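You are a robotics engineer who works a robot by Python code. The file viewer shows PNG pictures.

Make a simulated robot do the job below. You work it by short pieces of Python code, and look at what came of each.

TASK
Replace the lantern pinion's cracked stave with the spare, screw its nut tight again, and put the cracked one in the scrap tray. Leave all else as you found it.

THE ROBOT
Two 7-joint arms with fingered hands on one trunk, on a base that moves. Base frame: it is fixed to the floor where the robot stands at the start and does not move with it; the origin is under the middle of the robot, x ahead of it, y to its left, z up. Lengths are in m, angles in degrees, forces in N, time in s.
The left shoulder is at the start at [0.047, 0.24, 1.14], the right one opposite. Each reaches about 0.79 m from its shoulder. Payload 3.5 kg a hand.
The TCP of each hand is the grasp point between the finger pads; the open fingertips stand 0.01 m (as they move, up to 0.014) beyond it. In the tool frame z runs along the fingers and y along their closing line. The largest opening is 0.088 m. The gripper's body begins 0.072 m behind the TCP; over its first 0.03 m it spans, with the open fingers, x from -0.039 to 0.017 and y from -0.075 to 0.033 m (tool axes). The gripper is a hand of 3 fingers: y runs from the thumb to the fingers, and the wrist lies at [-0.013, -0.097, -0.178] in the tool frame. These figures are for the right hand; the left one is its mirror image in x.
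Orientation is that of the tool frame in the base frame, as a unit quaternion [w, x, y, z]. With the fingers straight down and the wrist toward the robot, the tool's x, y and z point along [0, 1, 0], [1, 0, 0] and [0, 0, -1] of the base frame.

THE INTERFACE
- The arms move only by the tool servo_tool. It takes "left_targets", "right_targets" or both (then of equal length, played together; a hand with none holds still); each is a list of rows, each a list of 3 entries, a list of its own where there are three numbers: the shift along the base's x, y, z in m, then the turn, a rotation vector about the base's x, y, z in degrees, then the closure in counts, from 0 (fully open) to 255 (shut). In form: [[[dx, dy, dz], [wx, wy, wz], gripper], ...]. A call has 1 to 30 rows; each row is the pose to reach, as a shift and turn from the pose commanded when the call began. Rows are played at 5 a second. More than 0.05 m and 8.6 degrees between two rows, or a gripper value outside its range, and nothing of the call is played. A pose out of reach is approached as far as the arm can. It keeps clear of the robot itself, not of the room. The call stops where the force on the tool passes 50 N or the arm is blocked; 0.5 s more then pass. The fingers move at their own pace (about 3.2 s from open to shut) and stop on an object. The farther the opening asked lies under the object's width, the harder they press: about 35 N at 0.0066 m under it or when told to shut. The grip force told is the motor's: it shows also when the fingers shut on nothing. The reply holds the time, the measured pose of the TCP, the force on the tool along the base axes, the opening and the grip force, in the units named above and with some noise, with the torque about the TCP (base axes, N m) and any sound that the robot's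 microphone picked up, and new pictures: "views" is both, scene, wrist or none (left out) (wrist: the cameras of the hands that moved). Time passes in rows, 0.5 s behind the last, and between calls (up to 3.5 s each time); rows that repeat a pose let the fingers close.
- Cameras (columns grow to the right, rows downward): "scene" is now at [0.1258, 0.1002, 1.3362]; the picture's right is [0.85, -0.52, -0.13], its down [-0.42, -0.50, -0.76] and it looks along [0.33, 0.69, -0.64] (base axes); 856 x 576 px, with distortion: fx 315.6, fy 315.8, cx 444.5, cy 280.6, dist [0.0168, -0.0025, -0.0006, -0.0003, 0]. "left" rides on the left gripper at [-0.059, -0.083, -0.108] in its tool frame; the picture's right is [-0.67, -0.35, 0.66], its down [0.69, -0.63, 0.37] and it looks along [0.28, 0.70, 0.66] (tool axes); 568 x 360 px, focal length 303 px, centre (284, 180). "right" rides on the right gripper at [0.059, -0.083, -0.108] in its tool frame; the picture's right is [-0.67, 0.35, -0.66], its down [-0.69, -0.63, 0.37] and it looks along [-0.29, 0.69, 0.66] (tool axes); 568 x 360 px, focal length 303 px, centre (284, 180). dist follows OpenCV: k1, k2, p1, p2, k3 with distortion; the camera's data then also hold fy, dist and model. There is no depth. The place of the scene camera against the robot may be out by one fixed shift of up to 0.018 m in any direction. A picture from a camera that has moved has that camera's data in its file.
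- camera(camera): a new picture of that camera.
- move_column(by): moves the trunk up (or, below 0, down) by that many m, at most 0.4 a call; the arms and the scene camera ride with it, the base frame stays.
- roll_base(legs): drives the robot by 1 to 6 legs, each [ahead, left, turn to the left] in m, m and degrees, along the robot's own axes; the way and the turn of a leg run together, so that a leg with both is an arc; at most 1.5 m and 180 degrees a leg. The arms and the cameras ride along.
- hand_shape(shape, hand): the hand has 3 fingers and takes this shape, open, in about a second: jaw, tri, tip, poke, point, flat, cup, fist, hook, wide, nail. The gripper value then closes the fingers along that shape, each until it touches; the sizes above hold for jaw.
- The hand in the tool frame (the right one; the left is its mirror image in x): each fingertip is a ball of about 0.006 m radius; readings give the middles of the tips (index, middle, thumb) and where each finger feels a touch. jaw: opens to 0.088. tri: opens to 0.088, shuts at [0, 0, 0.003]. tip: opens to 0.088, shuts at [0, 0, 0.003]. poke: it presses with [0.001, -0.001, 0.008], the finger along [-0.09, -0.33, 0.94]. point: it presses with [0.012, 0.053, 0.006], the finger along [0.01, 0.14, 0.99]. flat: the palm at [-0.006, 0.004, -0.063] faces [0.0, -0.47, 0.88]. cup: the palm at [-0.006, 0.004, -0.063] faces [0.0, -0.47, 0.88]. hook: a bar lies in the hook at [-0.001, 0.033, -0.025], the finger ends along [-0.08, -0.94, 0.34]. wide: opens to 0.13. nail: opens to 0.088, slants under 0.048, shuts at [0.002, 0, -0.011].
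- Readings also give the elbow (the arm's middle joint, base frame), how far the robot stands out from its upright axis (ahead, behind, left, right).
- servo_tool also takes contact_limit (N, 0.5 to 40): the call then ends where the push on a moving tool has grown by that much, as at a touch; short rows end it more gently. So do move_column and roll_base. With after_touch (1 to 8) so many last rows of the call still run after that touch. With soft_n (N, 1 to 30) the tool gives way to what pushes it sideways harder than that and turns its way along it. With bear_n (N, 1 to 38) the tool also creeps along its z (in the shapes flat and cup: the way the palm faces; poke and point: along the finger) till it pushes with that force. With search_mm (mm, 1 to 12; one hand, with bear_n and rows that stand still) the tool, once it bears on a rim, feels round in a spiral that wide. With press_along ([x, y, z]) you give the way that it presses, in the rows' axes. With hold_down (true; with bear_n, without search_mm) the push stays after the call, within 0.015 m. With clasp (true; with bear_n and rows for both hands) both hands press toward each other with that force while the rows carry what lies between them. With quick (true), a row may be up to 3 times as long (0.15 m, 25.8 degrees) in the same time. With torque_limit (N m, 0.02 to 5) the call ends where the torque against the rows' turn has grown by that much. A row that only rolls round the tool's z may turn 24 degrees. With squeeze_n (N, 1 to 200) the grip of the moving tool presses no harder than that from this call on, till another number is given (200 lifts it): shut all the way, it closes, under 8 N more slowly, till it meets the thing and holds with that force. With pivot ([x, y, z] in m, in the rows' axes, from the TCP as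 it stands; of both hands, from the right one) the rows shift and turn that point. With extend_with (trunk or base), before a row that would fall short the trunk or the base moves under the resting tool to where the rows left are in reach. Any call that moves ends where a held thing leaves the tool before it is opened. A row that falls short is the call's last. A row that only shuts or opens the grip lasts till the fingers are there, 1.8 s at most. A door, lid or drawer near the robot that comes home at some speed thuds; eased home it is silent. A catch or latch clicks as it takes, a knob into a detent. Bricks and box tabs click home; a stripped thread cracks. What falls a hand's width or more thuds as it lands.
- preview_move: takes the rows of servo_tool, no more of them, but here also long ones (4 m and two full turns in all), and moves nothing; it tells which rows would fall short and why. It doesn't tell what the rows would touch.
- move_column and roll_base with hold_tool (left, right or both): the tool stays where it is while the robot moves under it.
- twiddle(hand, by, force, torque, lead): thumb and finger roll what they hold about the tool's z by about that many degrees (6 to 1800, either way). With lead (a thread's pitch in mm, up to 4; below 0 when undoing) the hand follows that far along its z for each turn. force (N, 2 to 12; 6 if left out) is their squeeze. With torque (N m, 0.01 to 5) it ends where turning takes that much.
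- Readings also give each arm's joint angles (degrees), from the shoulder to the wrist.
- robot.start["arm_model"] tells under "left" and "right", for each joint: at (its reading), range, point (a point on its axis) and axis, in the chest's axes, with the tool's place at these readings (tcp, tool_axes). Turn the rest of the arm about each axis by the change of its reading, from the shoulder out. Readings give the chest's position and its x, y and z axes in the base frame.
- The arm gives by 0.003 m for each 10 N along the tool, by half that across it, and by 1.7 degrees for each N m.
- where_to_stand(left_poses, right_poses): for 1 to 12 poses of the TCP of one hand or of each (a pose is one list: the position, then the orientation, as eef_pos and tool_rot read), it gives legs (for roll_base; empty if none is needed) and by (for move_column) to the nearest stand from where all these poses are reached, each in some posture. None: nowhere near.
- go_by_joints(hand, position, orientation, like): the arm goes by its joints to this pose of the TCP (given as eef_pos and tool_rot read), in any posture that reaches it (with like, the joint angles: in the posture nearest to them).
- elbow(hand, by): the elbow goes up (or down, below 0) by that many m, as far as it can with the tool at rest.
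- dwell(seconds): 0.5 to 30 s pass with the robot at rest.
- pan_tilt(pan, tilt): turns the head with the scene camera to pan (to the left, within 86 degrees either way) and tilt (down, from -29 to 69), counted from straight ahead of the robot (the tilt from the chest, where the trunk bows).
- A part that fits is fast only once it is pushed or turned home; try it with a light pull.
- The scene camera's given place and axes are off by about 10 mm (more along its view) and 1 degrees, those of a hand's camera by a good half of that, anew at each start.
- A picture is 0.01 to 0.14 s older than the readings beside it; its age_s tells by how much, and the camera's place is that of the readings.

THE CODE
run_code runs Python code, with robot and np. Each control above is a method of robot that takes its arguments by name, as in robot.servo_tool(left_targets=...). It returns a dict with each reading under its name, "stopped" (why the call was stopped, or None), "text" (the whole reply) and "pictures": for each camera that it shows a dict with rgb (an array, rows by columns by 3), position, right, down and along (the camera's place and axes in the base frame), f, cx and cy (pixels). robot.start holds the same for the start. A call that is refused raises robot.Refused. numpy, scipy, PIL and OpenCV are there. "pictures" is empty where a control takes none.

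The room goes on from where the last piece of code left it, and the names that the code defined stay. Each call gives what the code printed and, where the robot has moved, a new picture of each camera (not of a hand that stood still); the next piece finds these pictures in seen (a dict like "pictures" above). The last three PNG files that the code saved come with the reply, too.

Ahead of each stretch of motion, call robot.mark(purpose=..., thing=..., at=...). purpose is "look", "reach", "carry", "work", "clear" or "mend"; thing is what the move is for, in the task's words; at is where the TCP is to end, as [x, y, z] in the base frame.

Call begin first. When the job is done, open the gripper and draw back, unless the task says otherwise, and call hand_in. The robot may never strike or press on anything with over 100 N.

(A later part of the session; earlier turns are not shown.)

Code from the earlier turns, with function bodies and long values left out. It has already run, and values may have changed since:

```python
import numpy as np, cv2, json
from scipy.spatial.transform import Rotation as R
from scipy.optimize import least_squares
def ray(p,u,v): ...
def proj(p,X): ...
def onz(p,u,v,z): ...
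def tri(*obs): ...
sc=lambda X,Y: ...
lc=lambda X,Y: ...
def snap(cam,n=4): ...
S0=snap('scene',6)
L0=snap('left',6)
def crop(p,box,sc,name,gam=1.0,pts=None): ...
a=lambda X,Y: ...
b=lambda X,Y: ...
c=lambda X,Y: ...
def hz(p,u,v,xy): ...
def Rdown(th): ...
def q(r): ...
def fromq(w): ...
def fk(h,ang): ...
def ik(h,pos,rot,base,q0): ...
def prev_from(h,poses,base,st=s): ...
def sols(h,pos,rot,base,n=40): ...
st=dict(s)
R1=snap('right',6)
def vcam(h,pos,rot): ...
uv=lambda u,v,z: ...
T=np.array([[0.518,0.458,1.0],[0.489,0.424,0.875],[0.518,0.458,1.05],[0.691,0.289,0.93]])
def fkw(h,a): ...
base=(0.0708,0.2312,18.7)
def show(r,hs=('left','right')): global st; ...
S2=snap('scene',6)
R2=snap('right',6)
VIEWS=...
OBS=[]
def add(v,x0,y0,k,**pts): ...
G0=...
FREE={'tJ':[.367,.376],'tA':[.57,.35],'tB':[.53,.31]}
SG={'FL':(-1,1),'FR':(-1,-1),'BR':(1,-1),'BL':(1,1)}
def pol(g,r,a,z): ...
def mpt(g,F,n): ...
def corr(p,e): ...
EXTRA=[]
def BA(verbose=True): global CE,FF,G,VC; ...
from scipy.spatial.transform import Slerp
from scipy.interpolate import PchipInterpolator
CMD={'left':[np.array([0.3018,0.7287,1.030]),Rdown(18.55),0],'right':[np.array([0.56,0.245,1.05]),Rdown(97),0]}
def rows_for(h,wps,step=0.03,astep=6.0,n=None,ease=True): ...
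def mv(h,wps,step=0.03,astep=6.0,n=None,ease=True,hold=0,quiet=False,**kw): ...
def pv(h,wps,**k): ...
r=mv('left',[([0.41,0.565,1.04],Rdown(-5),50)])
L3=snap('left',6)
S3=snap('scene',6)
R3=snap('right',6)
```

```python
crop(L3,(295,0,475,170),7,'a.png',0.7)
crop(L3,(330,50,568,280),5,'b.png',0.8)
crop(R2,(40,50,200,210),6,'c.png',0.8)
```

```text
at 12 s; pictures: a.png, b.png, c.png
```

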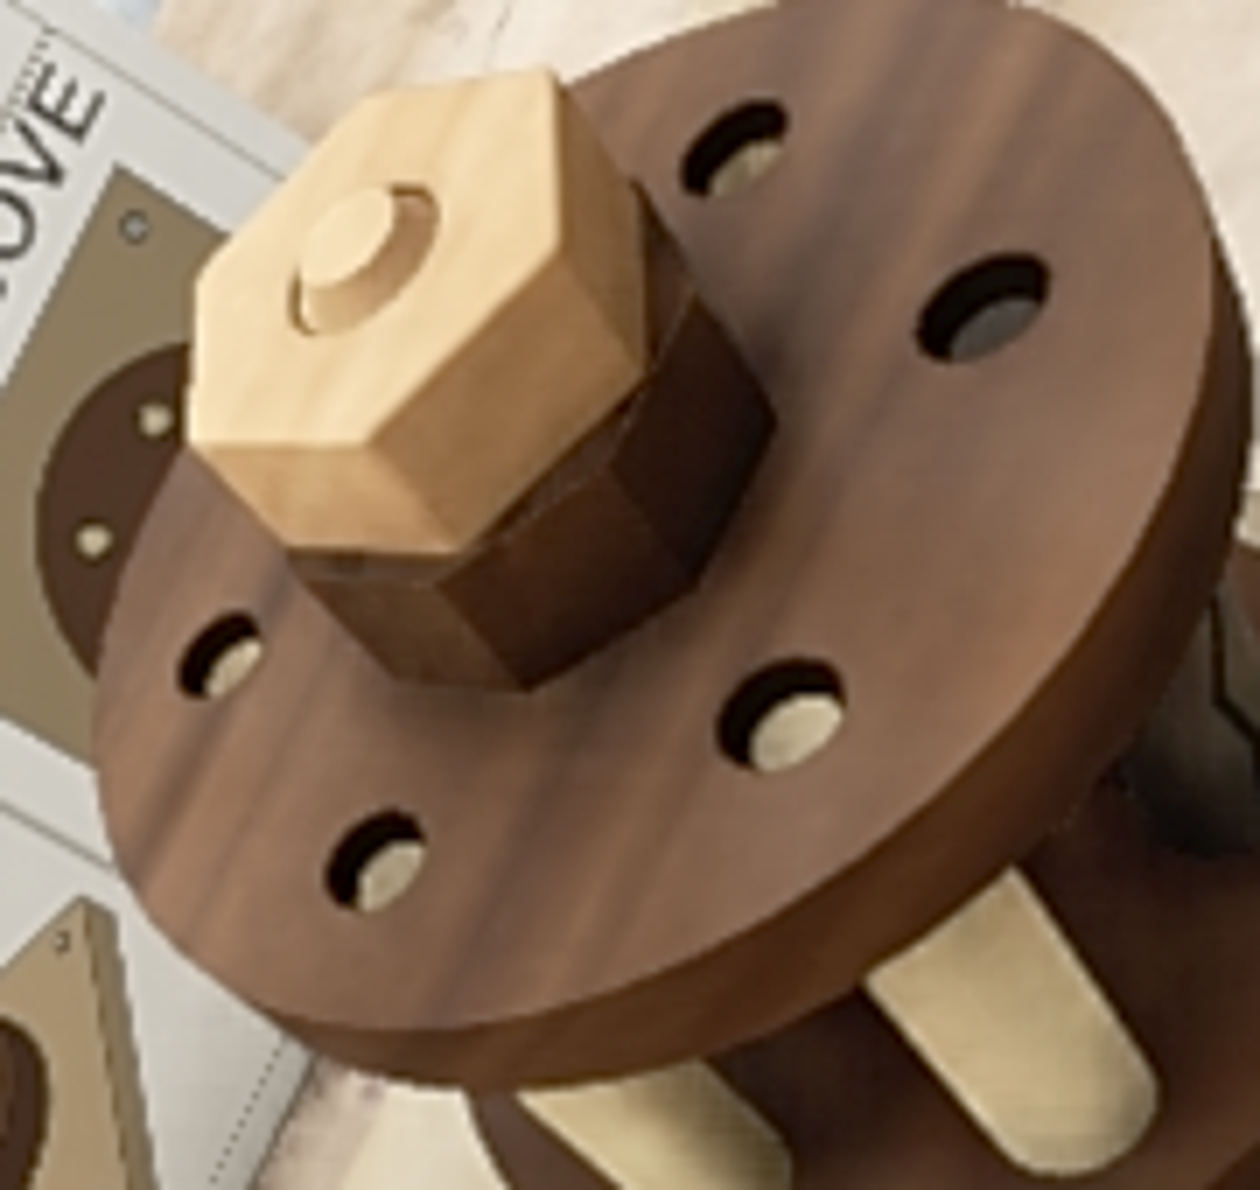

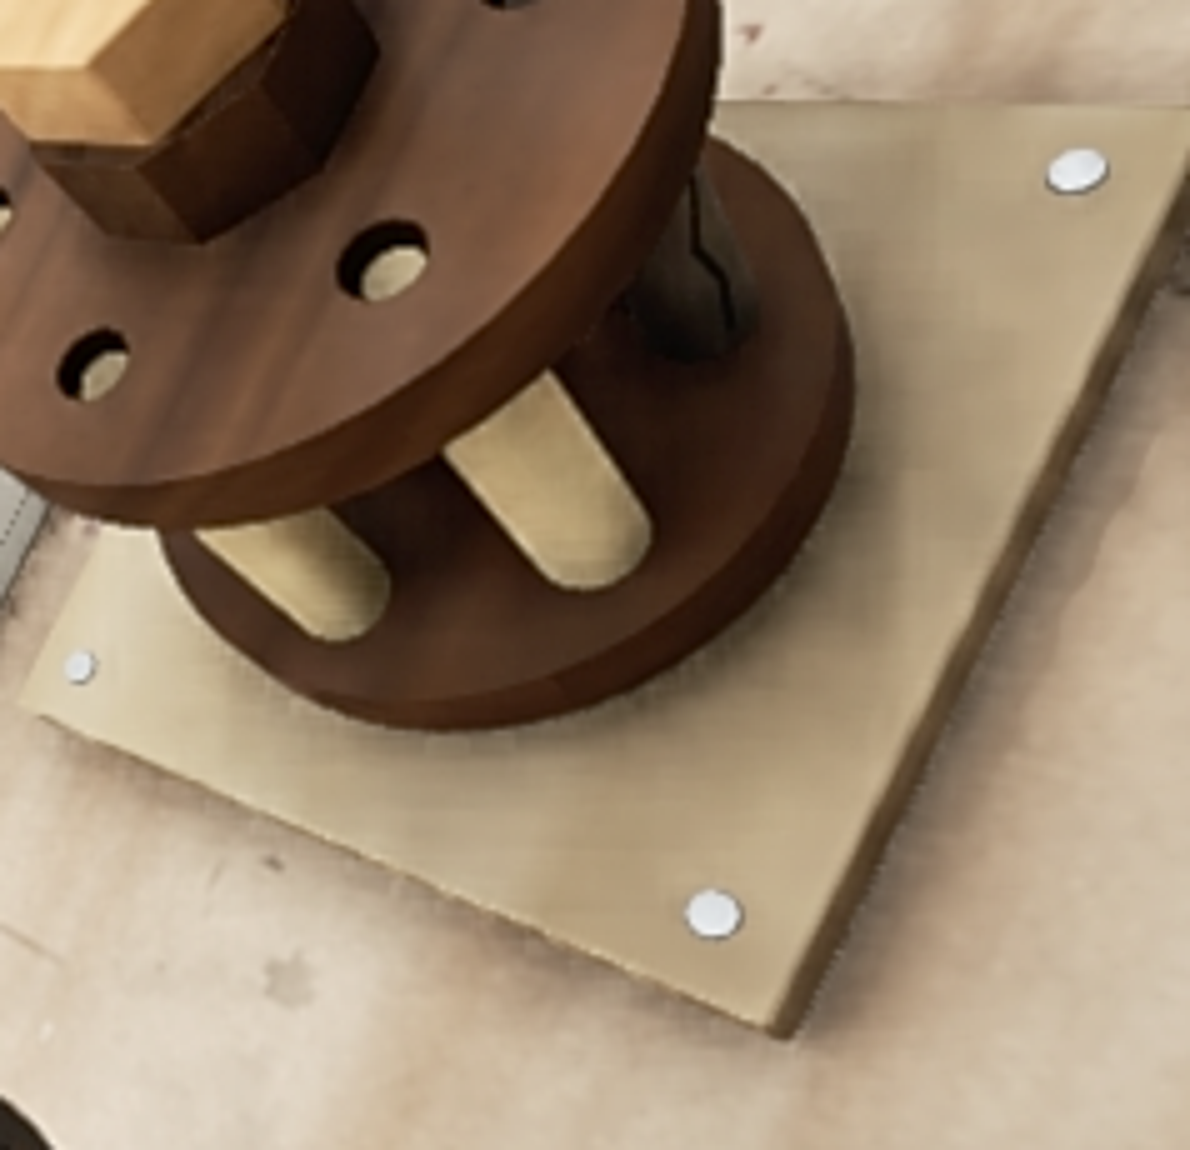

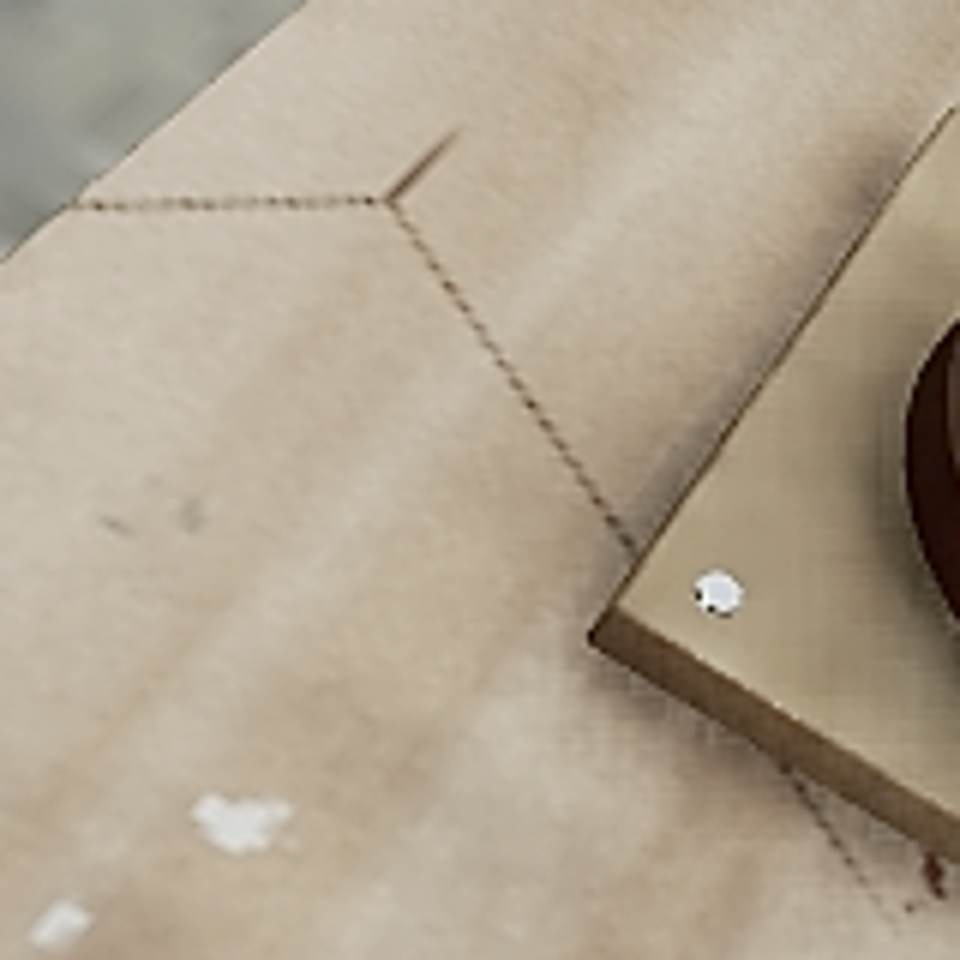

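```python
VIEWS['L3']=(L3,'left',False)
VIEWS['S0']=(S0,'scene',True)
add('L3',295,0,7,h1=(735,150),h0=(984,308),h5=(781,714),h4=(376,861),h3=(221,656),nt4=(552,67),nt3=(560,243),nt2=(367,446),nt1=(188,444),nt0=(197,277),nt5=(370,95),nb3=(646,371),nb2=(460,552),nb1=(284,547))
add('L3',330,50,5,sFR=(1078,170),sFL=(714,913),sBL=(79,666),ptFL=(772,1030),tB=(752,33))
add('R2',40,50,6,tJ=(389,200))
BA()
def tips(h,d=None):
    d=d or st;return np.array(d[h+'_eef_pos'])+fromq(d[h+'_tool_rot']).apply(d[h+'_fingertips'])
def cc(p,cam): return corr(p,CE[cam])
def ball(c,X,r=0.006,n=24):
    d=X-c['position'];d/=np.linalg.norm(d);e1=np.cross(d,c['down']);e1/=np.linalg.norm(e1);e2=np.cross(d,e1)
    a=np.linspace(0,2*np.pi,n,endpoint=False);return proj(c,X+r*(np.outer(np.cos(a),e1)+np.outer(np.sin(a),e2)))
c=cc(S3,'scene');pts=np.vstack([ball(c,X,n=12) for h in('left','right') for X in tips(h)])
crop(S3,(290,230,700,340),4,'a.png',0.7,pts)
c=cc(L3,'left');crop(L3,(220,130,400,350),5,'b.png',0.6,np.vstack([ball(c,X) for X in tips('left')]))
c=cc(R3,'right');crop(R3,(180,130,360,360),5,'c.png',0.6,np.vstack([ball(c,X) for X in tips('right')]))
```

```text
{'cx': (0.512, 0.0009), 'cy': (0.4684, 0.001), 'a0': (-130.314, 0.3045), 'rh': (0.0458, 0.0004), 'zd': (0.9709, 0.0038), 'n0': (19.5883, 0.332), 'rn': (0.0239, 0.0002), 'znt': (1.0123, 0.0036), 'znb': (0.9938, 0.0037), 'ap': (19.8125, 0.2923), 'ws': (0.0746, 0.0007), 'wp': (0.0885, 0.0008), 'zp': (0.8409, 0.0046), 'zs': (0.843, 0.0046), 'zt': (0.8246, 0.0047)}
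{'tJ': array([0.367 , 0.3896]), 'tA': array([0.5521, 0.3581]), 'tB': array([0.542 , 0.3223])}
left [-4.9572  7.0215  3.4572] [-0.2135  0.1322  0.5834]
right [3.9155 3.2534 1.2335] [0.5203 0.0603 0.1434]
scene [ -4.5474   0.1664 -13.4957] [ 0.1639 -1.002  -0.0064]
S0 [ 1.3523 -0.7032  1.2635] [ 0.061   0.0219 -0.0958]
L0 [-0.2485 -1.8457  1.3599] [-0.3142 -0.2124 -0.1284]
S2 [-0.0645  0.0283 -0.0788] [-0.0072 -0.01    0.0132]
R1 [ 0.2489  0.0647 -0.0253] [ 0.0329 -0.0064  0.0037]
R2 [-0.166   0.0033  0.0523] [-0.0164  0.0085  0.0013]
L3 [-0.084   0.1924  0.0186] [0.0296 0.0323 0.0354]
rms 2.944008180533076 [('S2', 'nt4', [-1.0, 0.4]), ('S2', 'nb3', [0.3, -0.8]), ('R1', 'nt3', [0.8, 0.8]), ('R1', 'nt5', [0.1, 1.8]), ('R1', 'nb2', [-0.2, -1.1]), ('R2', 'nt3', [-0.8, -0.3]), ('R2', 'nb3', [-0.2, 1.0]), ('R2', 'tB', [0.8, -0.2]), ('L3', 'sBL', [-0.0, 0.9]), ('L3', 'ptFL', [-0.3, -1.0]), ('L3', 'tB', [33.4, -24.7])]
at 12 s; pictures: a.png, b.png, c.png
```

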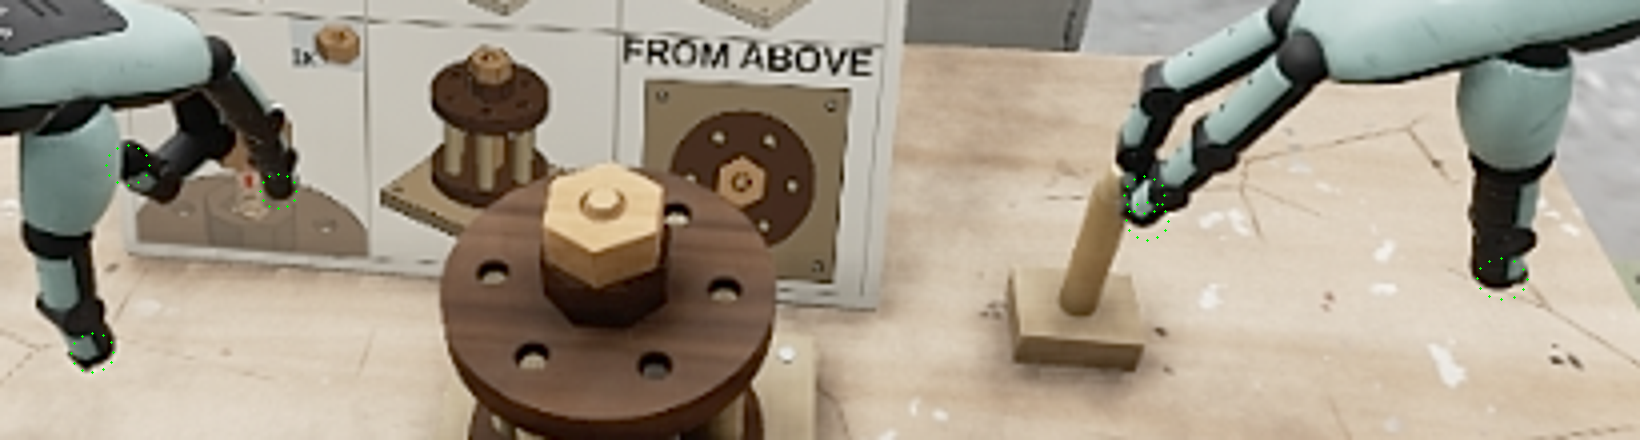

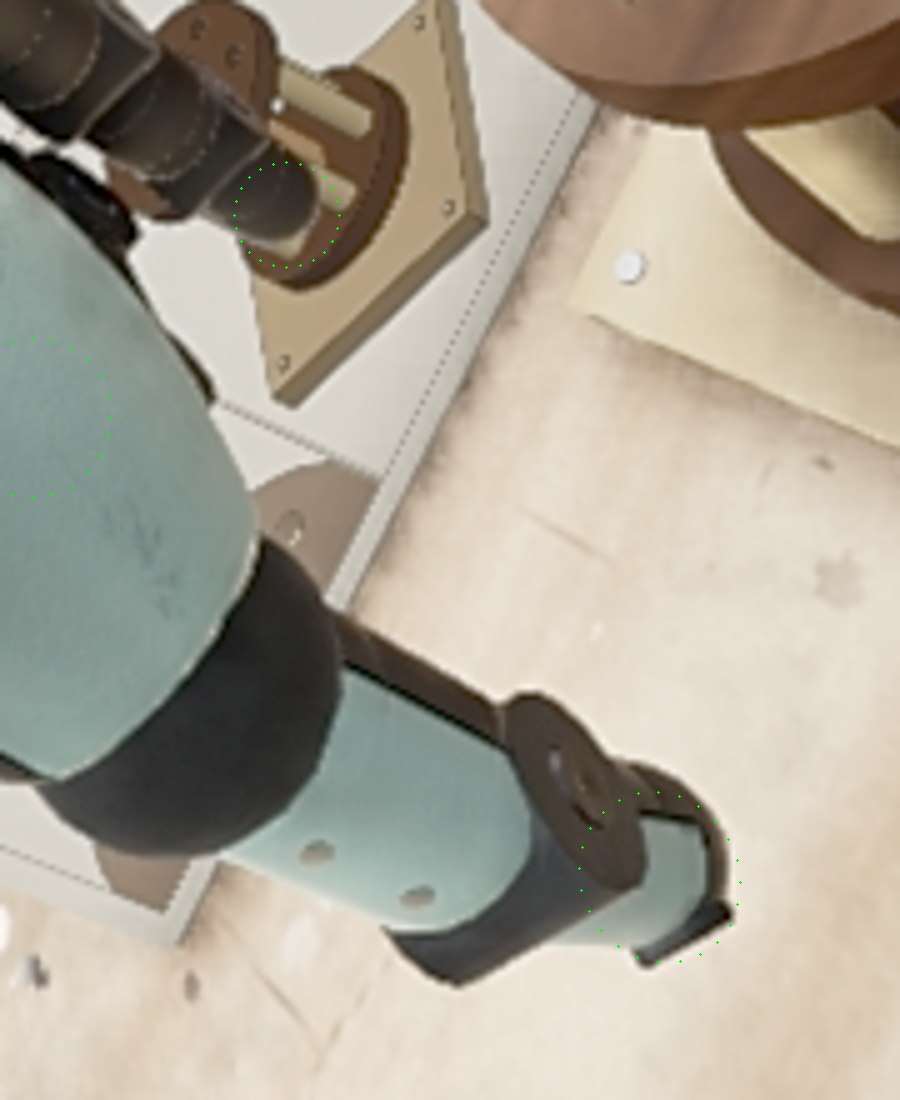

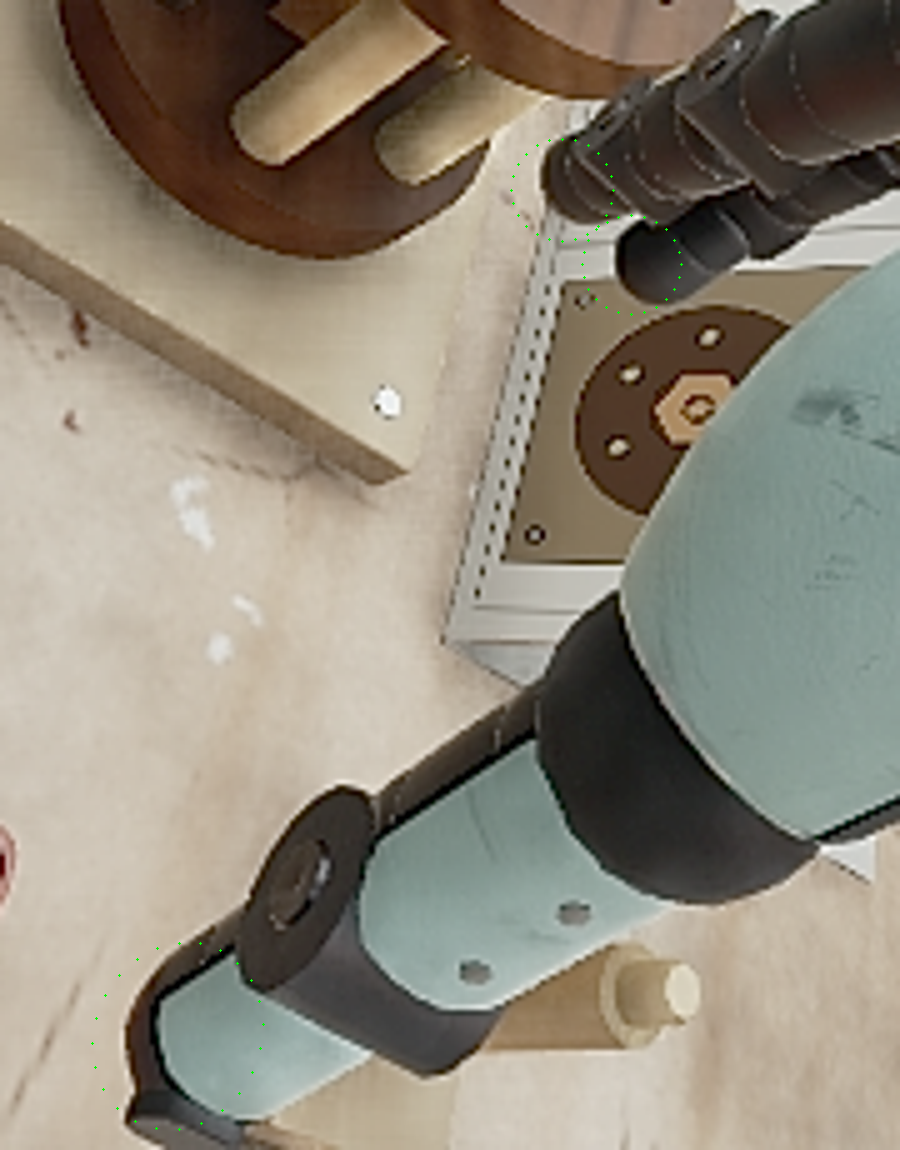

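```python
OBS[:]=[o for o in OBS if o[:2] not in(('L3','tB'),('R1','nt5'))]
add('L3',330,50,5,tA=(752,33))
def tipres(p,cam,X,uv,sg=2.0): return lambda g,F,ce:(proj(corr(p,ce[cam]),X)[0]-uv)/sg
TL,TR=tips('left'),tips('right')
EXTRA[:]=[tipres(L3,'left',TL[0],(220+270/5,130+192/5)),tipres(L3,'left',TL[2],(220+655/5,130+862/5),3),
 tipres(R3,'right',TR[0],(180+590/5,130+175/5)),tipres(R3,'right',TR[1],(180+662/5,130+258/5)),tipres(R3,'right',TR[2],(180+205/5,130+1035/5),3)]
BA()
q0=np.array(st['left_joint angles']);C=np.array([G['cx'],G['cy']])
for like in ([60,30,-25,109,88,-120,65],[75,55,-50,109,70,-85,55]):
    x,e,pts=ik('left',np.r_[C,1.045],Rdown(-10.5),base,np.array(like,float));print(x.round(1),e,pts[3])
    for t in np.linspace(0,1,9):
        pp,Rm,pts=fkw('left',q0+(x-q0)*t);print('  ',pp,Rm[:,2],round(np.linalg.norm(pp[:2]-C),3))
for m,x,e in sols('left',[0.41,0.565,1.04],Rdown(-5),base,40)[::2]: print('   ',round(m),x.round(),e)
```

```text
{'cx': (0.5121, 0.0007), 'cy': (0.4691, 0.0006), 'a0': (-130.4224, 0.228), 'rh': (0.0459, 0.0002), 'zd': (0.967, 0.0011), 'n0': (19.4232, 0.2646), 'rn': (0.024, 0.0001), 'znt': (1.0085, 0.0011), 'znb': (0.9901, 0.0011), 'ap': (19.6581, 0.2094), 'ws': (0.0749, 0.0003), 'wp': (0.0889, 0.0003), 'zp': (0.8365, 0.0014), 'zs': (0.8386, 0.0014), 'zt': (0.8203, 0.0014)}
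{'tJ': array([0.3662, 0.3904]), 'tA': array([0.5519, 0.3583]), 'tB': array([0.5413, 0.3215])}
left [-3.2463  8.6731  5.3956] [-0.3164  0.0892  0.6856]
right [0.9391 3.7145 2.5897] [0.3601 0.1138 0.2446]
scene [ -5.7973   2.2755 -12.2702] [ 0.1307 -0.9073  0.089 ]
S0 [ 1.0805 -0.721   1.155 ] [ 0.0622  0.015  -0.0889]
L0 [-0.2008 -1.2124  0.8725] [-0.118  -0.0806 -0.1127]
S2 [-0.0571  0.0343 -0.0726] [-0.0077 -0.0085  0.013 ]
R1 [ 0.0962 -0.0615 -0.1474] [ 0.0237 -0.0019 -0.0136]
R2 [-0.0106  0.1037  0.0867] [-0.0095  0.0158  0.0265]
L3 [ 0.1175  0.053  -0.0027] [0.013  0.0209 0.0318]
rms 0.29873373614315246 [('S2', 'nt4', [-1.0, 0.4]), ('S2', 'nb3', [0.3, -0.8]), ('R1', 'nt3', [0.8, 1.0]), ('R1', 'nb2', [-0.2, -1.1]), ('R2', 'nt3', [-0.8, -0.3]), ('R2', 'nb3', [-0.2, 1.0]), ('L3', 'ptFL', [-0.4, -0.9])]
[  66.4   37.9  -26.7  115.3   98.5 -125.3   79.5] 0.00044311987369276685 [0.2746 0.6744 1.0469]
   [0.4055 0.5625 1.0436] [ 0.0004  0.005  -1.    ] 0.142
   [0.401  0.6308 1.0734] [ 0.0791  0.0174 -0.9968] 0.196
   [0.3918 0.6781 1.0809] [ 0.1226 -0.0135 -0.9924] 0.241
   [0.3905 0.7006 1.0695] [ 0.1367 -0.0759 -0.9878] 0.262
   [0.4035 0.6965 1.0489] [ 0.122  -0.1476 -0.9816] 0.252
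   [0.4296 0.6665 1.0302] [ 0.081  -0.1994 -0.9766] 0.214
   [0.4621 0.6141 1.0217] [ 0.0265 -0.2021 -0.9791] 0.153
   [0.492  0.545  1.0269] [-0.0134 -0.1356 -0.9907] 0.079
   [0.5119 0.4654 1.0451] [-0.0012  0.0014 -1.0001] 0.004
[ 83.6  57.2 -53.1 116.2  96.6 -92.7  75.4] 0.0005409231965685178 [0.249  0.7209 1.1561]
   [0.4055 0.5625 1.0436] [ 0.0004  0.005  -1.    ] 0.142
   [0.4046 0.6254 1.0731] [ 0.0879  0.0047 -0.9962] 0.19
   [0.4007 0.667  1.0835] [ 0.1472 -0.0371 -0.9885] 0.227
   [0.4049 0.6842 1.0774] [ 0.1775 -0.1067 -0.9784] 0.24
   [0.4215 0.6758 1.0631] [ 0.1744 -0.1821 -0.9678] 0.226
   [0.4477 0.6432 1.0494] [ 0.1371 -0.2348 -0.9624] 0.186
   [0.476  0.5915 1.0417] [ 0.0765 -0.2347 -0.9691] 0.128
   [0.4987 0.5289 1.041 ] [ 0.0187 -0.1583 -0.9873] 0.061
   [0.5119 0.4654 1.0451] [-0.0012  0.0014 -1.0001] 0.004
    13 [-26. 134.  41. 128. 101. -42.  58.] [0.078  0.7114 1.3222]
    11 [  49.   62.  -12.  133.  109. -117.   78.] [0.1472 0.7584 1.0603]
    11 [  49.   65.  -13.  133.  108. -114.   77.] [0.142  0.7629 1.0712]
    10 [  52.   71.  -18.  134.  106. -105.   75.] [0.1303 0.7714 1.0986]
    10 [ 58.  79. -29. 134. 103. -92.  72.] [0.1145 0.778  1.1425]
    10 [ 60.  81. -31. 134. 103. -90.  71.] [0.1116 0.7785 1.1519]
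    10 [ 63.  83. -35. 134. 102. -86.  71.] [0.1079 0.7785 1.1646]
    10 [ 65.  85. -38. 134. 102. -84.  70.] [0.1059 0.7782 1.172 ]
    9 [ 83.  91. -60. 135.  99. -72.  68.] [0.0958 0.7724 1.2181]
    9 [ 85.  91. -62. 135.  99. -72.  68.] [0.0953 0.7718 1.2209]
    9 [  89.   92.  -67.  135. -120.   70. -151.] [0.0942 0.7702 1.2279]
    8 [  95.   93.  -74.  136. -119.   67. -149.] [0.0927 0.7675 1.2383]
    1 [ -11.  146.   21.  129.  -86.   25. -141.] [0.084  0.6626 1.3713]
    0 [ 46.  38.   2. 133. 162. 164. 132.] [0.2013 0.6905 0.9753]
    0 [  47.   57.   -8.  133. -158.  126.  172.] [0.1591 0.7466 1.0372]
    0 [148. -23. 137. 135.  81.  99.  47.] [0.2912 0.3066 1.2809]
    0 [148. -23. 137. 135.  81.  99.  47.] [0.2912 0.3066 1.2809]
at 12 s; pictures: none, as the robot has not moved
```

```python
x,e,pts=ik('left',np.r_[C,1.045],Rdown(-10.5),base,np.array([72,50,-45,109,70,-95,55.]));print(x)
robot.mark(purpose='reach',thing='nut',at=[float(C[0]),float(C[1]),1.004])
r=robot.go_by_joints(hand='left',position=[float(C[0]),float(C[1]),1.045],orientation=q(Rdown(-10.5)),like=x.round(1).tolist());show(r)
CMD['left']=[np.r_[C,1.045],Rdown(-10.5),50]
L4=snap('left',6);S4=snap('scene',6);R4=snap('right',6)
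pv('left',[(np.r_[C,0.98],None,None),(np.r_[C,1.06],None,None),([0.44,0.62,1.03],None,None),([0.44,0.62,0.83],None,None)])
def model_pts(g=None):
    g=g or G;P=[]
    for k in range(6):
        for t in np.linspace(0,1,5)[:-1]:
            for n in('nt','nb'): P.append(mpt(g,{},n+str(k))*(1-t)+t*mpt(g,{},n+str((k+1)%6)))
        h=mpt(g,{},'h%d'%k);P+=[h+0.0066*np.array([np.cos(a),np.sin(a),0]) for a in np.linspace(0,6.28,12)]
    P+=[pol(g,0.0665,a,g['zd']) for a in range(0,360,5)]
    return np.array(P)
crop(L4,(230,130,470,360),5,'a.png',0.7,proj(cc(L4,'left'),model_pts()))
crop(R4,(220,0,420,170),6,'b.png',0.7,np.vstack([proj(cc(R4,'right'),model_pts())]+[ball(cc(R4,'right'),X) for X in tips('left')]))
```

```text
[ 78.8137  53.7631 -46.4242 115.9732  96.9258 -99.4326  76.1721]
clock: 14.6
left_eef_pos: [0.5112, 0.4685, 1.0443]
left_tool_rot: [-0.002, 0.769, 0.64, 0.0]
left_force: [0.8, 0.2, 0.0]
left_moment: [0.02, 0.01, -0.02]
left_grip_width: 0.0722
left_grip_force: 0.0
left_shape: tip
left_fingertips: [[0.0005, 0.0413, 0.0044], [0.0074, -0.0033, -0.0402], [0.0002, -0.0417, 0.0042]]
left_joint angles: [79.8, 54.9, -47.5, 116.9, 97.2, -98.6, 76.8]
left_elbow: [0.2513, 0.7192, 1.1394]
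right_eef_pos: [0.5596, 0.2433, 1.0489]
right_tool_rot: [0.001, -0.061, 0.998, 0.0]
right_force: [-0.3, -0.1, 0.1]
right_moment: [-0.04, -0.03, 0.0]
right_grip_width: 0.0875
right_grip_force: 0.0
right_shape: jaw
right_fingertips: [[0.0046, 0.0487, 0.0023], [-0.0088, 0.0501, 0.0037], [0.0, -0.0497, 0.0001]]
right_joint angles: [82.2, 71.7, -55.4, 108.6, -89.3, 76.7, 134.0]
right_elbow: [0.4777, -0.1159, 1.1789]
chest position: [0.0873, 0.2367, 1.142]
every row is in reach
at 15 s; pictures: scene, left, a.png, b.png
```

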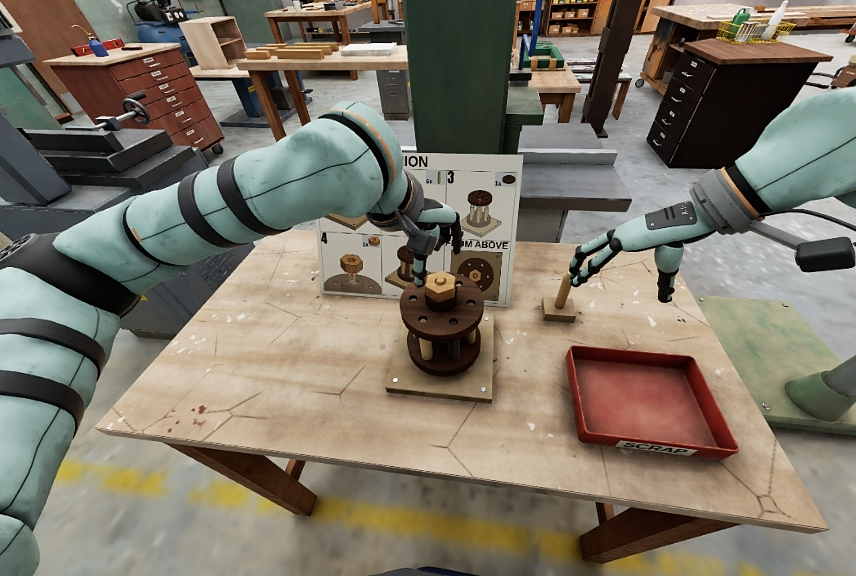

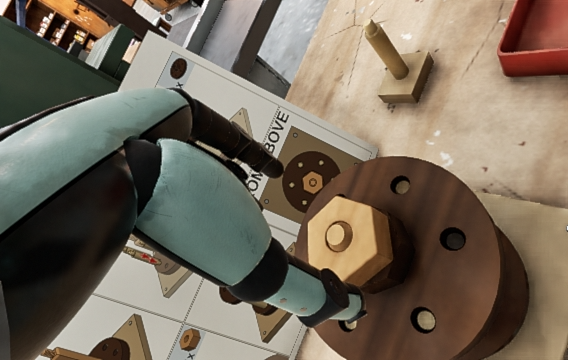

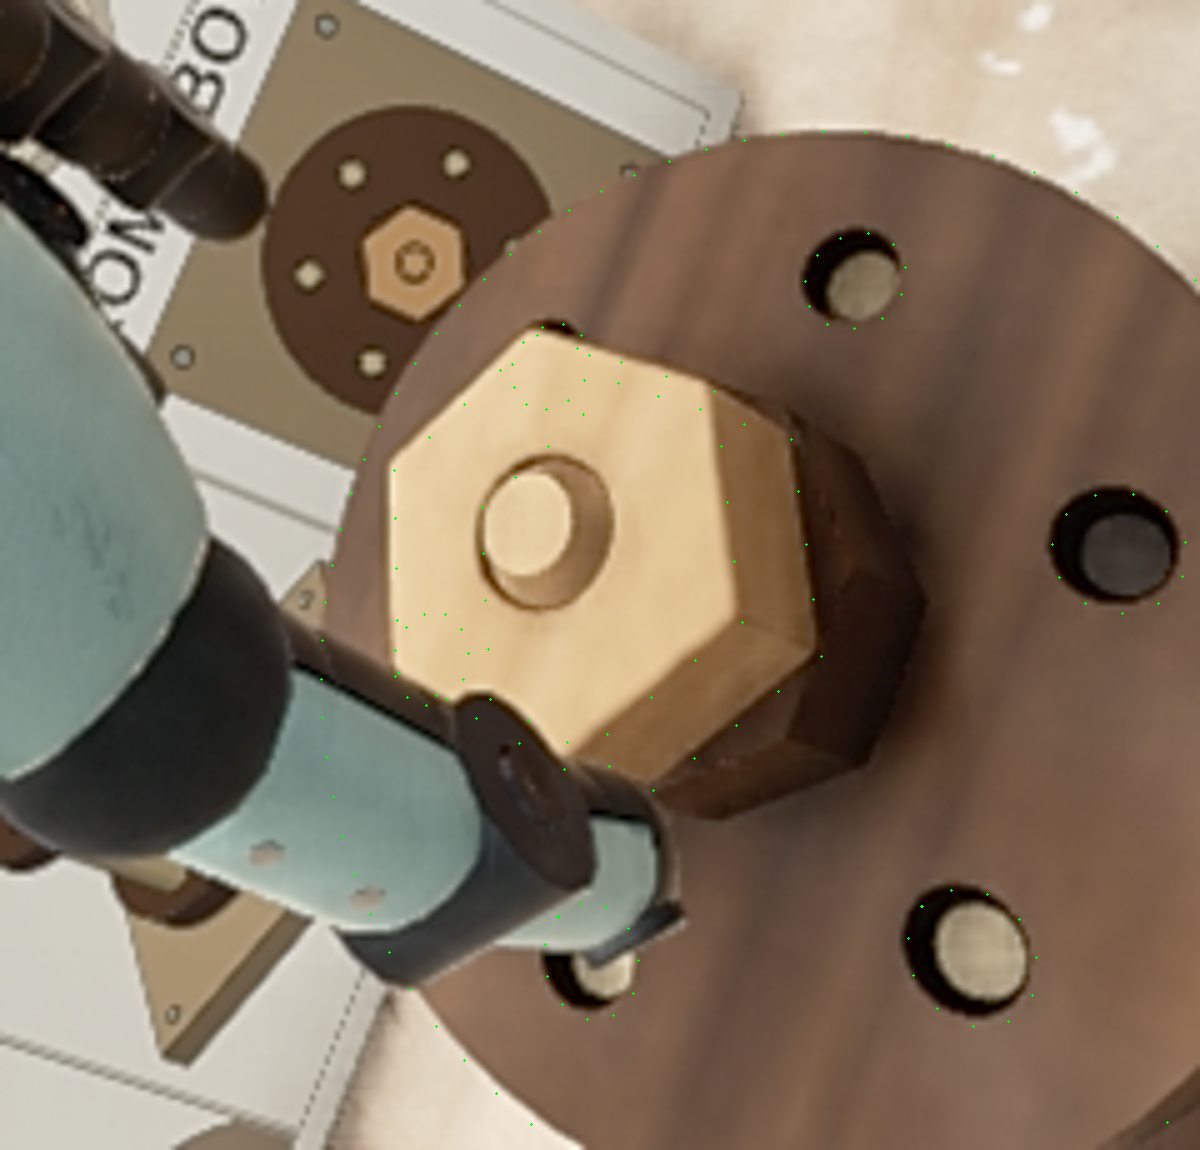

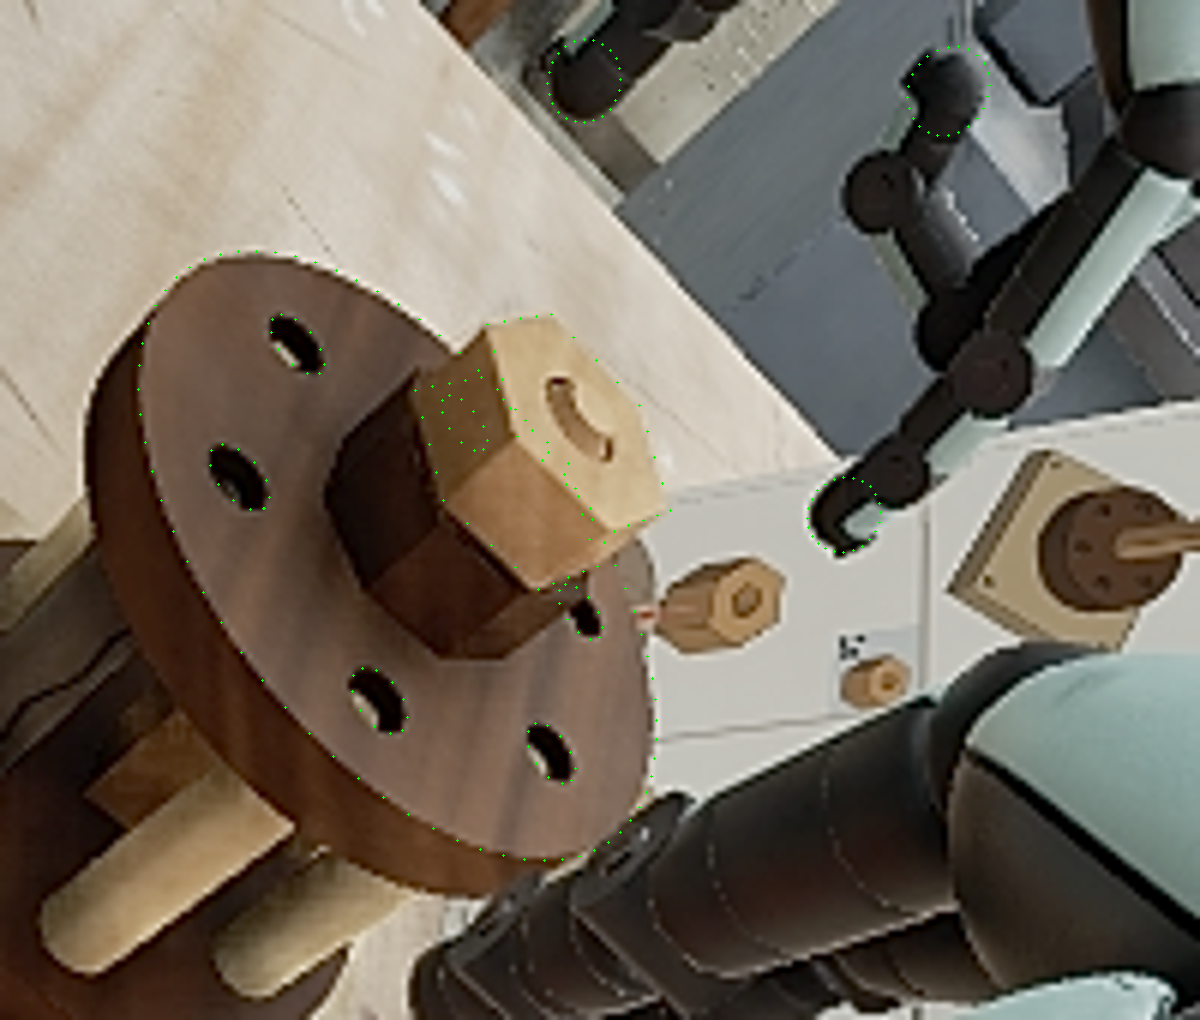

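```python
VIEWS['L4']=(L4,'left',False)
add('L4',230,130,5,h1=(852,275),h0=(1115,545),h5=(967,950),nt4=(710,384),nt3=(735,614),nt0=(390,466),nt5=(535,329),nt1=(393,668),nb3=(815,650))
r=mv('left',[(np.r_[C+[0.0003,0.0002],1.0055],None,85)],step=0.012)
robot.mark(purpose='work',thing='nut (unscrew)',at=[float(C[0]),float(C[1]),1.025])
r=robot.twiddle(hand='left',by=-200,force=9,torque=0.8,lead=-2.5);show(r,('left',))
L5=snap('left',4);R5=snap('right',4)
crop(L5,(200,130,440,360),5,'a.png',0.7,proj(cc(L5,'left'),model_pts()))
crop(R5,(220,0,420,170),6,'b.png',0.7,np.vstack([proj(cc(R5,'right'),model_pts())]+[ball(cc(R5,'right'),X) for X in tips('left')]))
```

```text
clock: 16.1
left_eef_pos: [0.5127, 0.4689, 1.005]
left_tool_rot: [0.0, 0.769, 0.64, 0.0]
left_force: [0.3, -0.2, 0.4]
left_moment: [0.0, 0.04, 0.01]
left_grip_width: 0.0615
left_grip_force: 0.1
left_shape: tip
left_fingertips: [[0.0002, 0.0345, 0.004], [0.0068, -0.0032, -0.0388], [-0.0008, -0.0353, 0.0034]]
left_joint angles: [74.5, 53.8, -48.8, 118.1, 90.2, -95.4, 75.8]
left_elbow: [0.2485, 0.7172, 1.1114]
left joints allow a turn about the tool's z of: [110.0, -110.0]
chest position: [0.0873, 0.2366, 1.142]
ERR mm [ 0.3036 -0.3856 -0.5   ] deg [0.     0.     0.0378]
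clock: 34.3
left_eef_pos: [0.5139, 0.4693, 1.0077]
left_tool_rot: [0.002, 0.646, 0.763, -0.003]
left_force: [0.0, -0.4, -0.1]
left_mean force: [-0.3, -0.35, -0.02]
left_moment: [-0.03, 0.02, -0.02]
left_grip_width: 0.047
left_grip_force: 0.0
left_shape: tip
left_fingertips: [[-0.0002, 0.0295, 0.0041], [0.0069, -0.0035, -0.0405], [-0.0001, -0.0295, 0.0034]]
left_joint angles: [110.1, 59.4, -91.5, 119.7, 87.6, -77.8, 106.1]
left_elbow: [0.2564, 0.6951, 1.2585]
chest position: [0.0873, 0.2365, 1.142]
fingers rolled: -200.0
strokes: 3
at 34 s; pictures: scene, left, a.png, b.png
```

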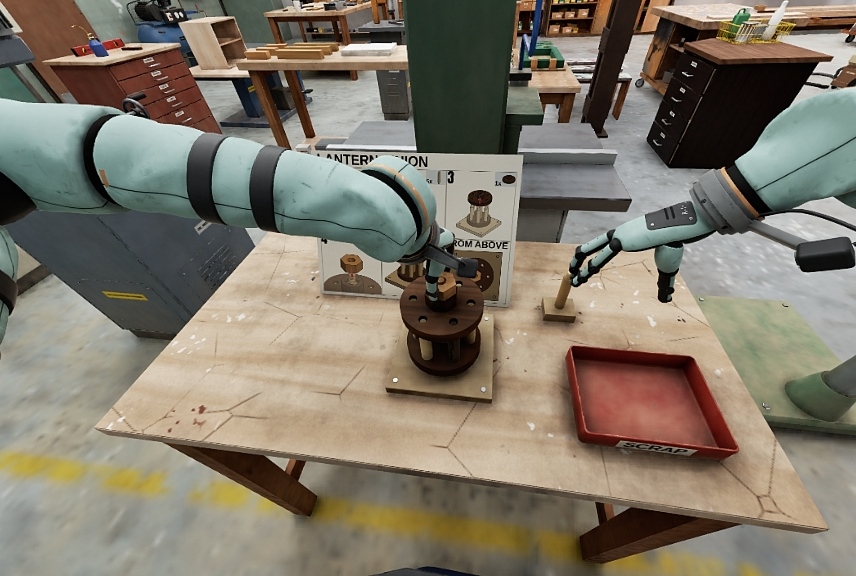

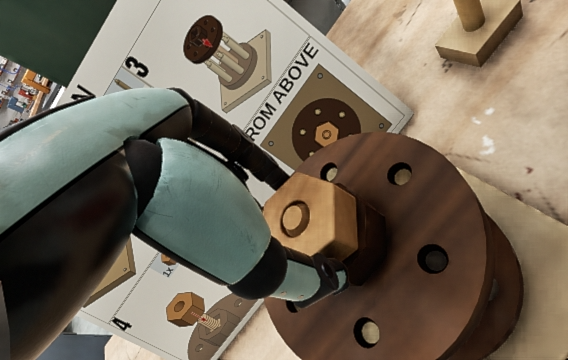

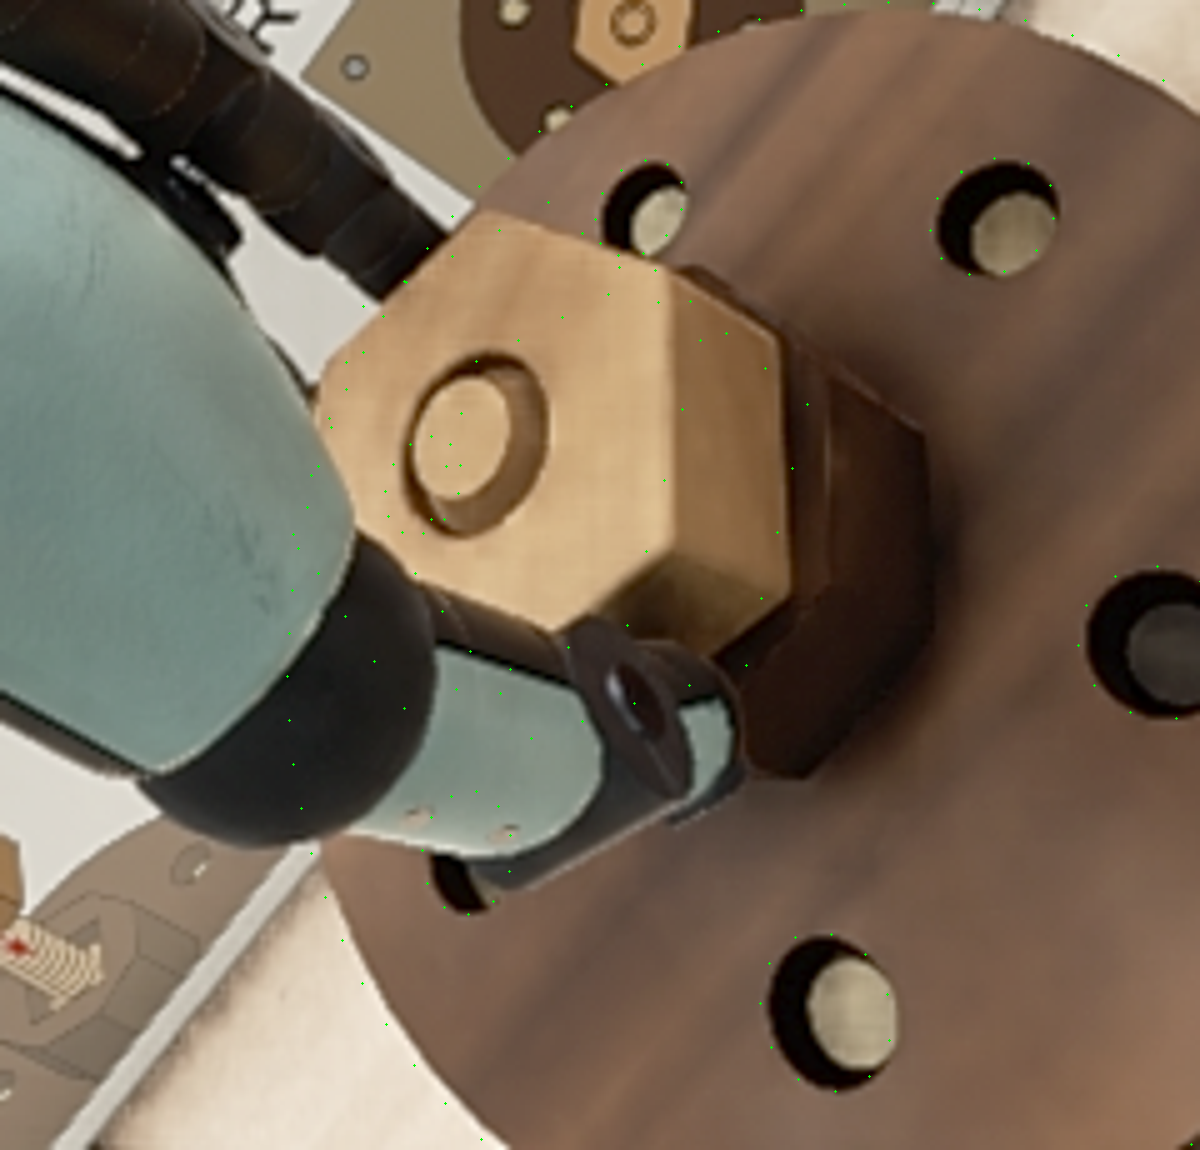

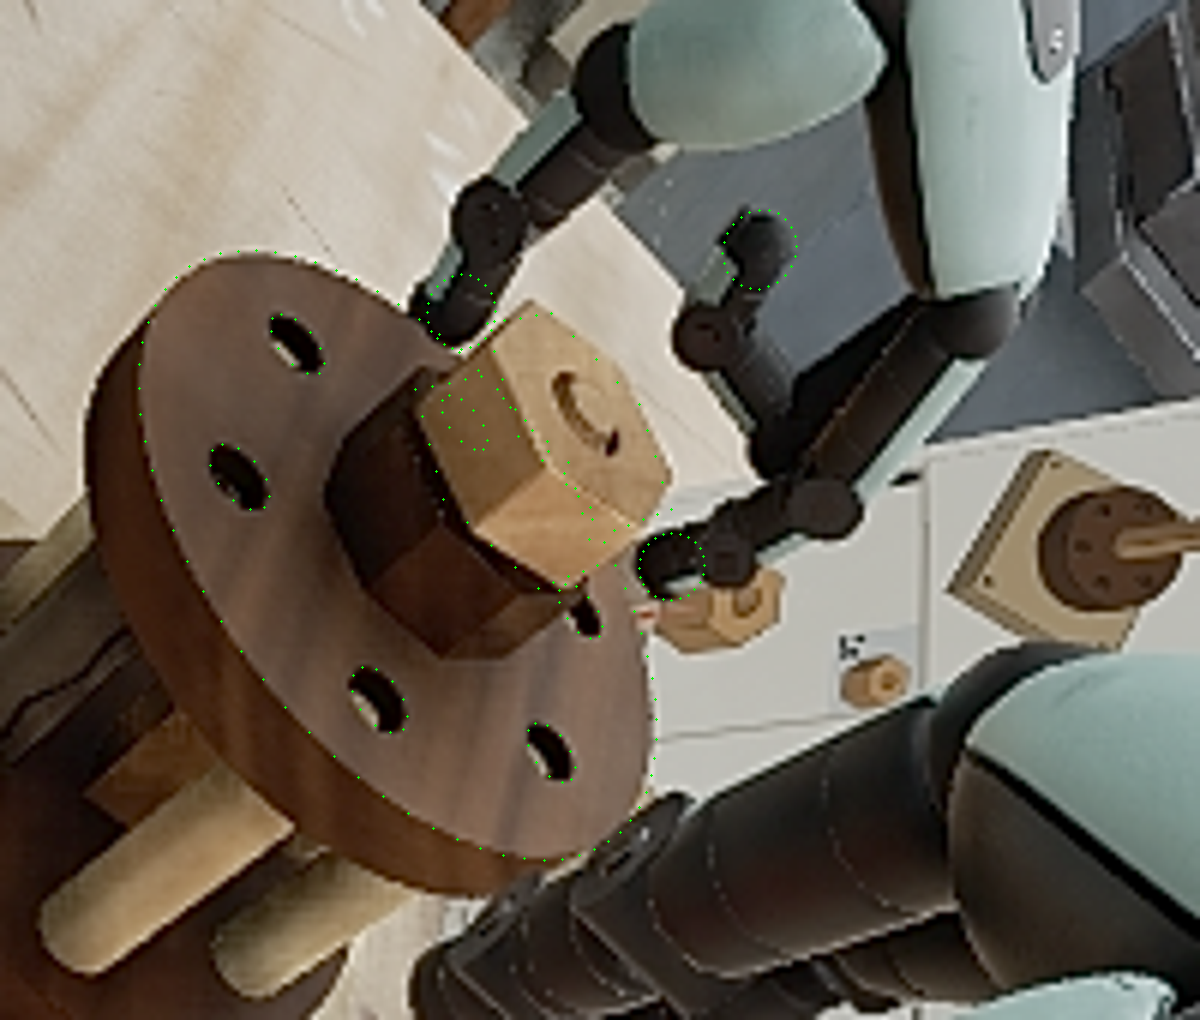

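```python
def fitnut(obs,x0=None,free=False):
    # obs: (cam,name,u,v)
    def f(x):
        g=dict(G);g['n0']=x[0];g['znt']+=x[1];g['znb']+=x[1]
        if free: g['cx']+=x[2];g['cy']+=x[3]
        return np.concatenate([proj(c,mpt(g,{},n))[0]-[u,v] for c,n,u,v in obs])
    r=least_squares(f,x0 or ([35,0.002]+([0,0] if free else [])),x_scale='jac');return r.x,np.sqrt((r.fun**2).mean())
def ob(c,x0,y0,k,**pts): return [(c,n,x0+X/k,y0+Y/k) for n,(X,Y) in pts.items()]
print(fitnut(ob(cc(R4,'right'),220,0,6,nt3=(486,326),nt4=(512,436),nt5=(608,532),nt0=(665,508),nt2=(551,316),nb4=(441,501),nb5=(535,591))))
print(fitnut(ob(cc(R5,'right'),220,0,6,nt3=(494,341),nt4=(546,461),nt5=(638,527),nt0=(671,477),nt2=(533,301),nb4=(473,527),nb5=(566,588),nb3=(419,404))))
print(fitnut(ob(cc(L5,'left'),200,130,5,nt3=(673,548),nt4=(668,265),nt5=(487,207),nb3=(791,595),nb4=(780,340))))
```

```text
(array([18.7416, -0.0006]), np.float64(0.2931075009863803))
(array([35.1105,  0.0015]), np.float64(0.4911586306277174))
(array([37.0419,  0.0003]), np.float64(0.6007301447465492))
at 34 s; pictures: none, as the robot has not moved
```

```python
r=robot.twiddle(hand='left',by=-1090,force=7,lead=-3.0);show(r,('left',))
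def look2():
    global L5,R5
    L5=snap('left',4);R5=snap('right',4)
    crop(L5,(200,130,440,360),4,'a.png',0.7)
    crop(R5,(220,0,420,170),6,'b.png',0.7,np.vstack([ball(cc(R5,'right'),X) for X in tips('left')]))
look2()
```

```text
clock: 106.4
left_eef_pos: [0.5138, 0.4687, 1.0179]
left_tool_rot: [0.007, 0.097, 0.995, 0.001]
left_force: [-0.1, 0.2, 0.9]
left_mean force: [-0.04, -0.01, -0.21]
left_moment: [0.01, 0.01, 0.01]
left_grip_width: 0.0476
left_grip_force: 0.1
left_shape: tip
left_fingertips: [[-0.0002, 0.0295, 0.0041], [0.0062, -0.0031, -0.0422], [0.0002, -0.0299, 0.0026]]
left_joint angles: [134.6, 35.3, -115.0, 100.5, 132.0, -101.7, 171.9]
left_elbow: [0.298, 0.5603, 1.3329]
chest position: [0.0895, 0.2382, 1.1359]
fingers rolled: -970.0
strokes: 7
at 106 s; pictures: scene, left, a.png, b.png
```

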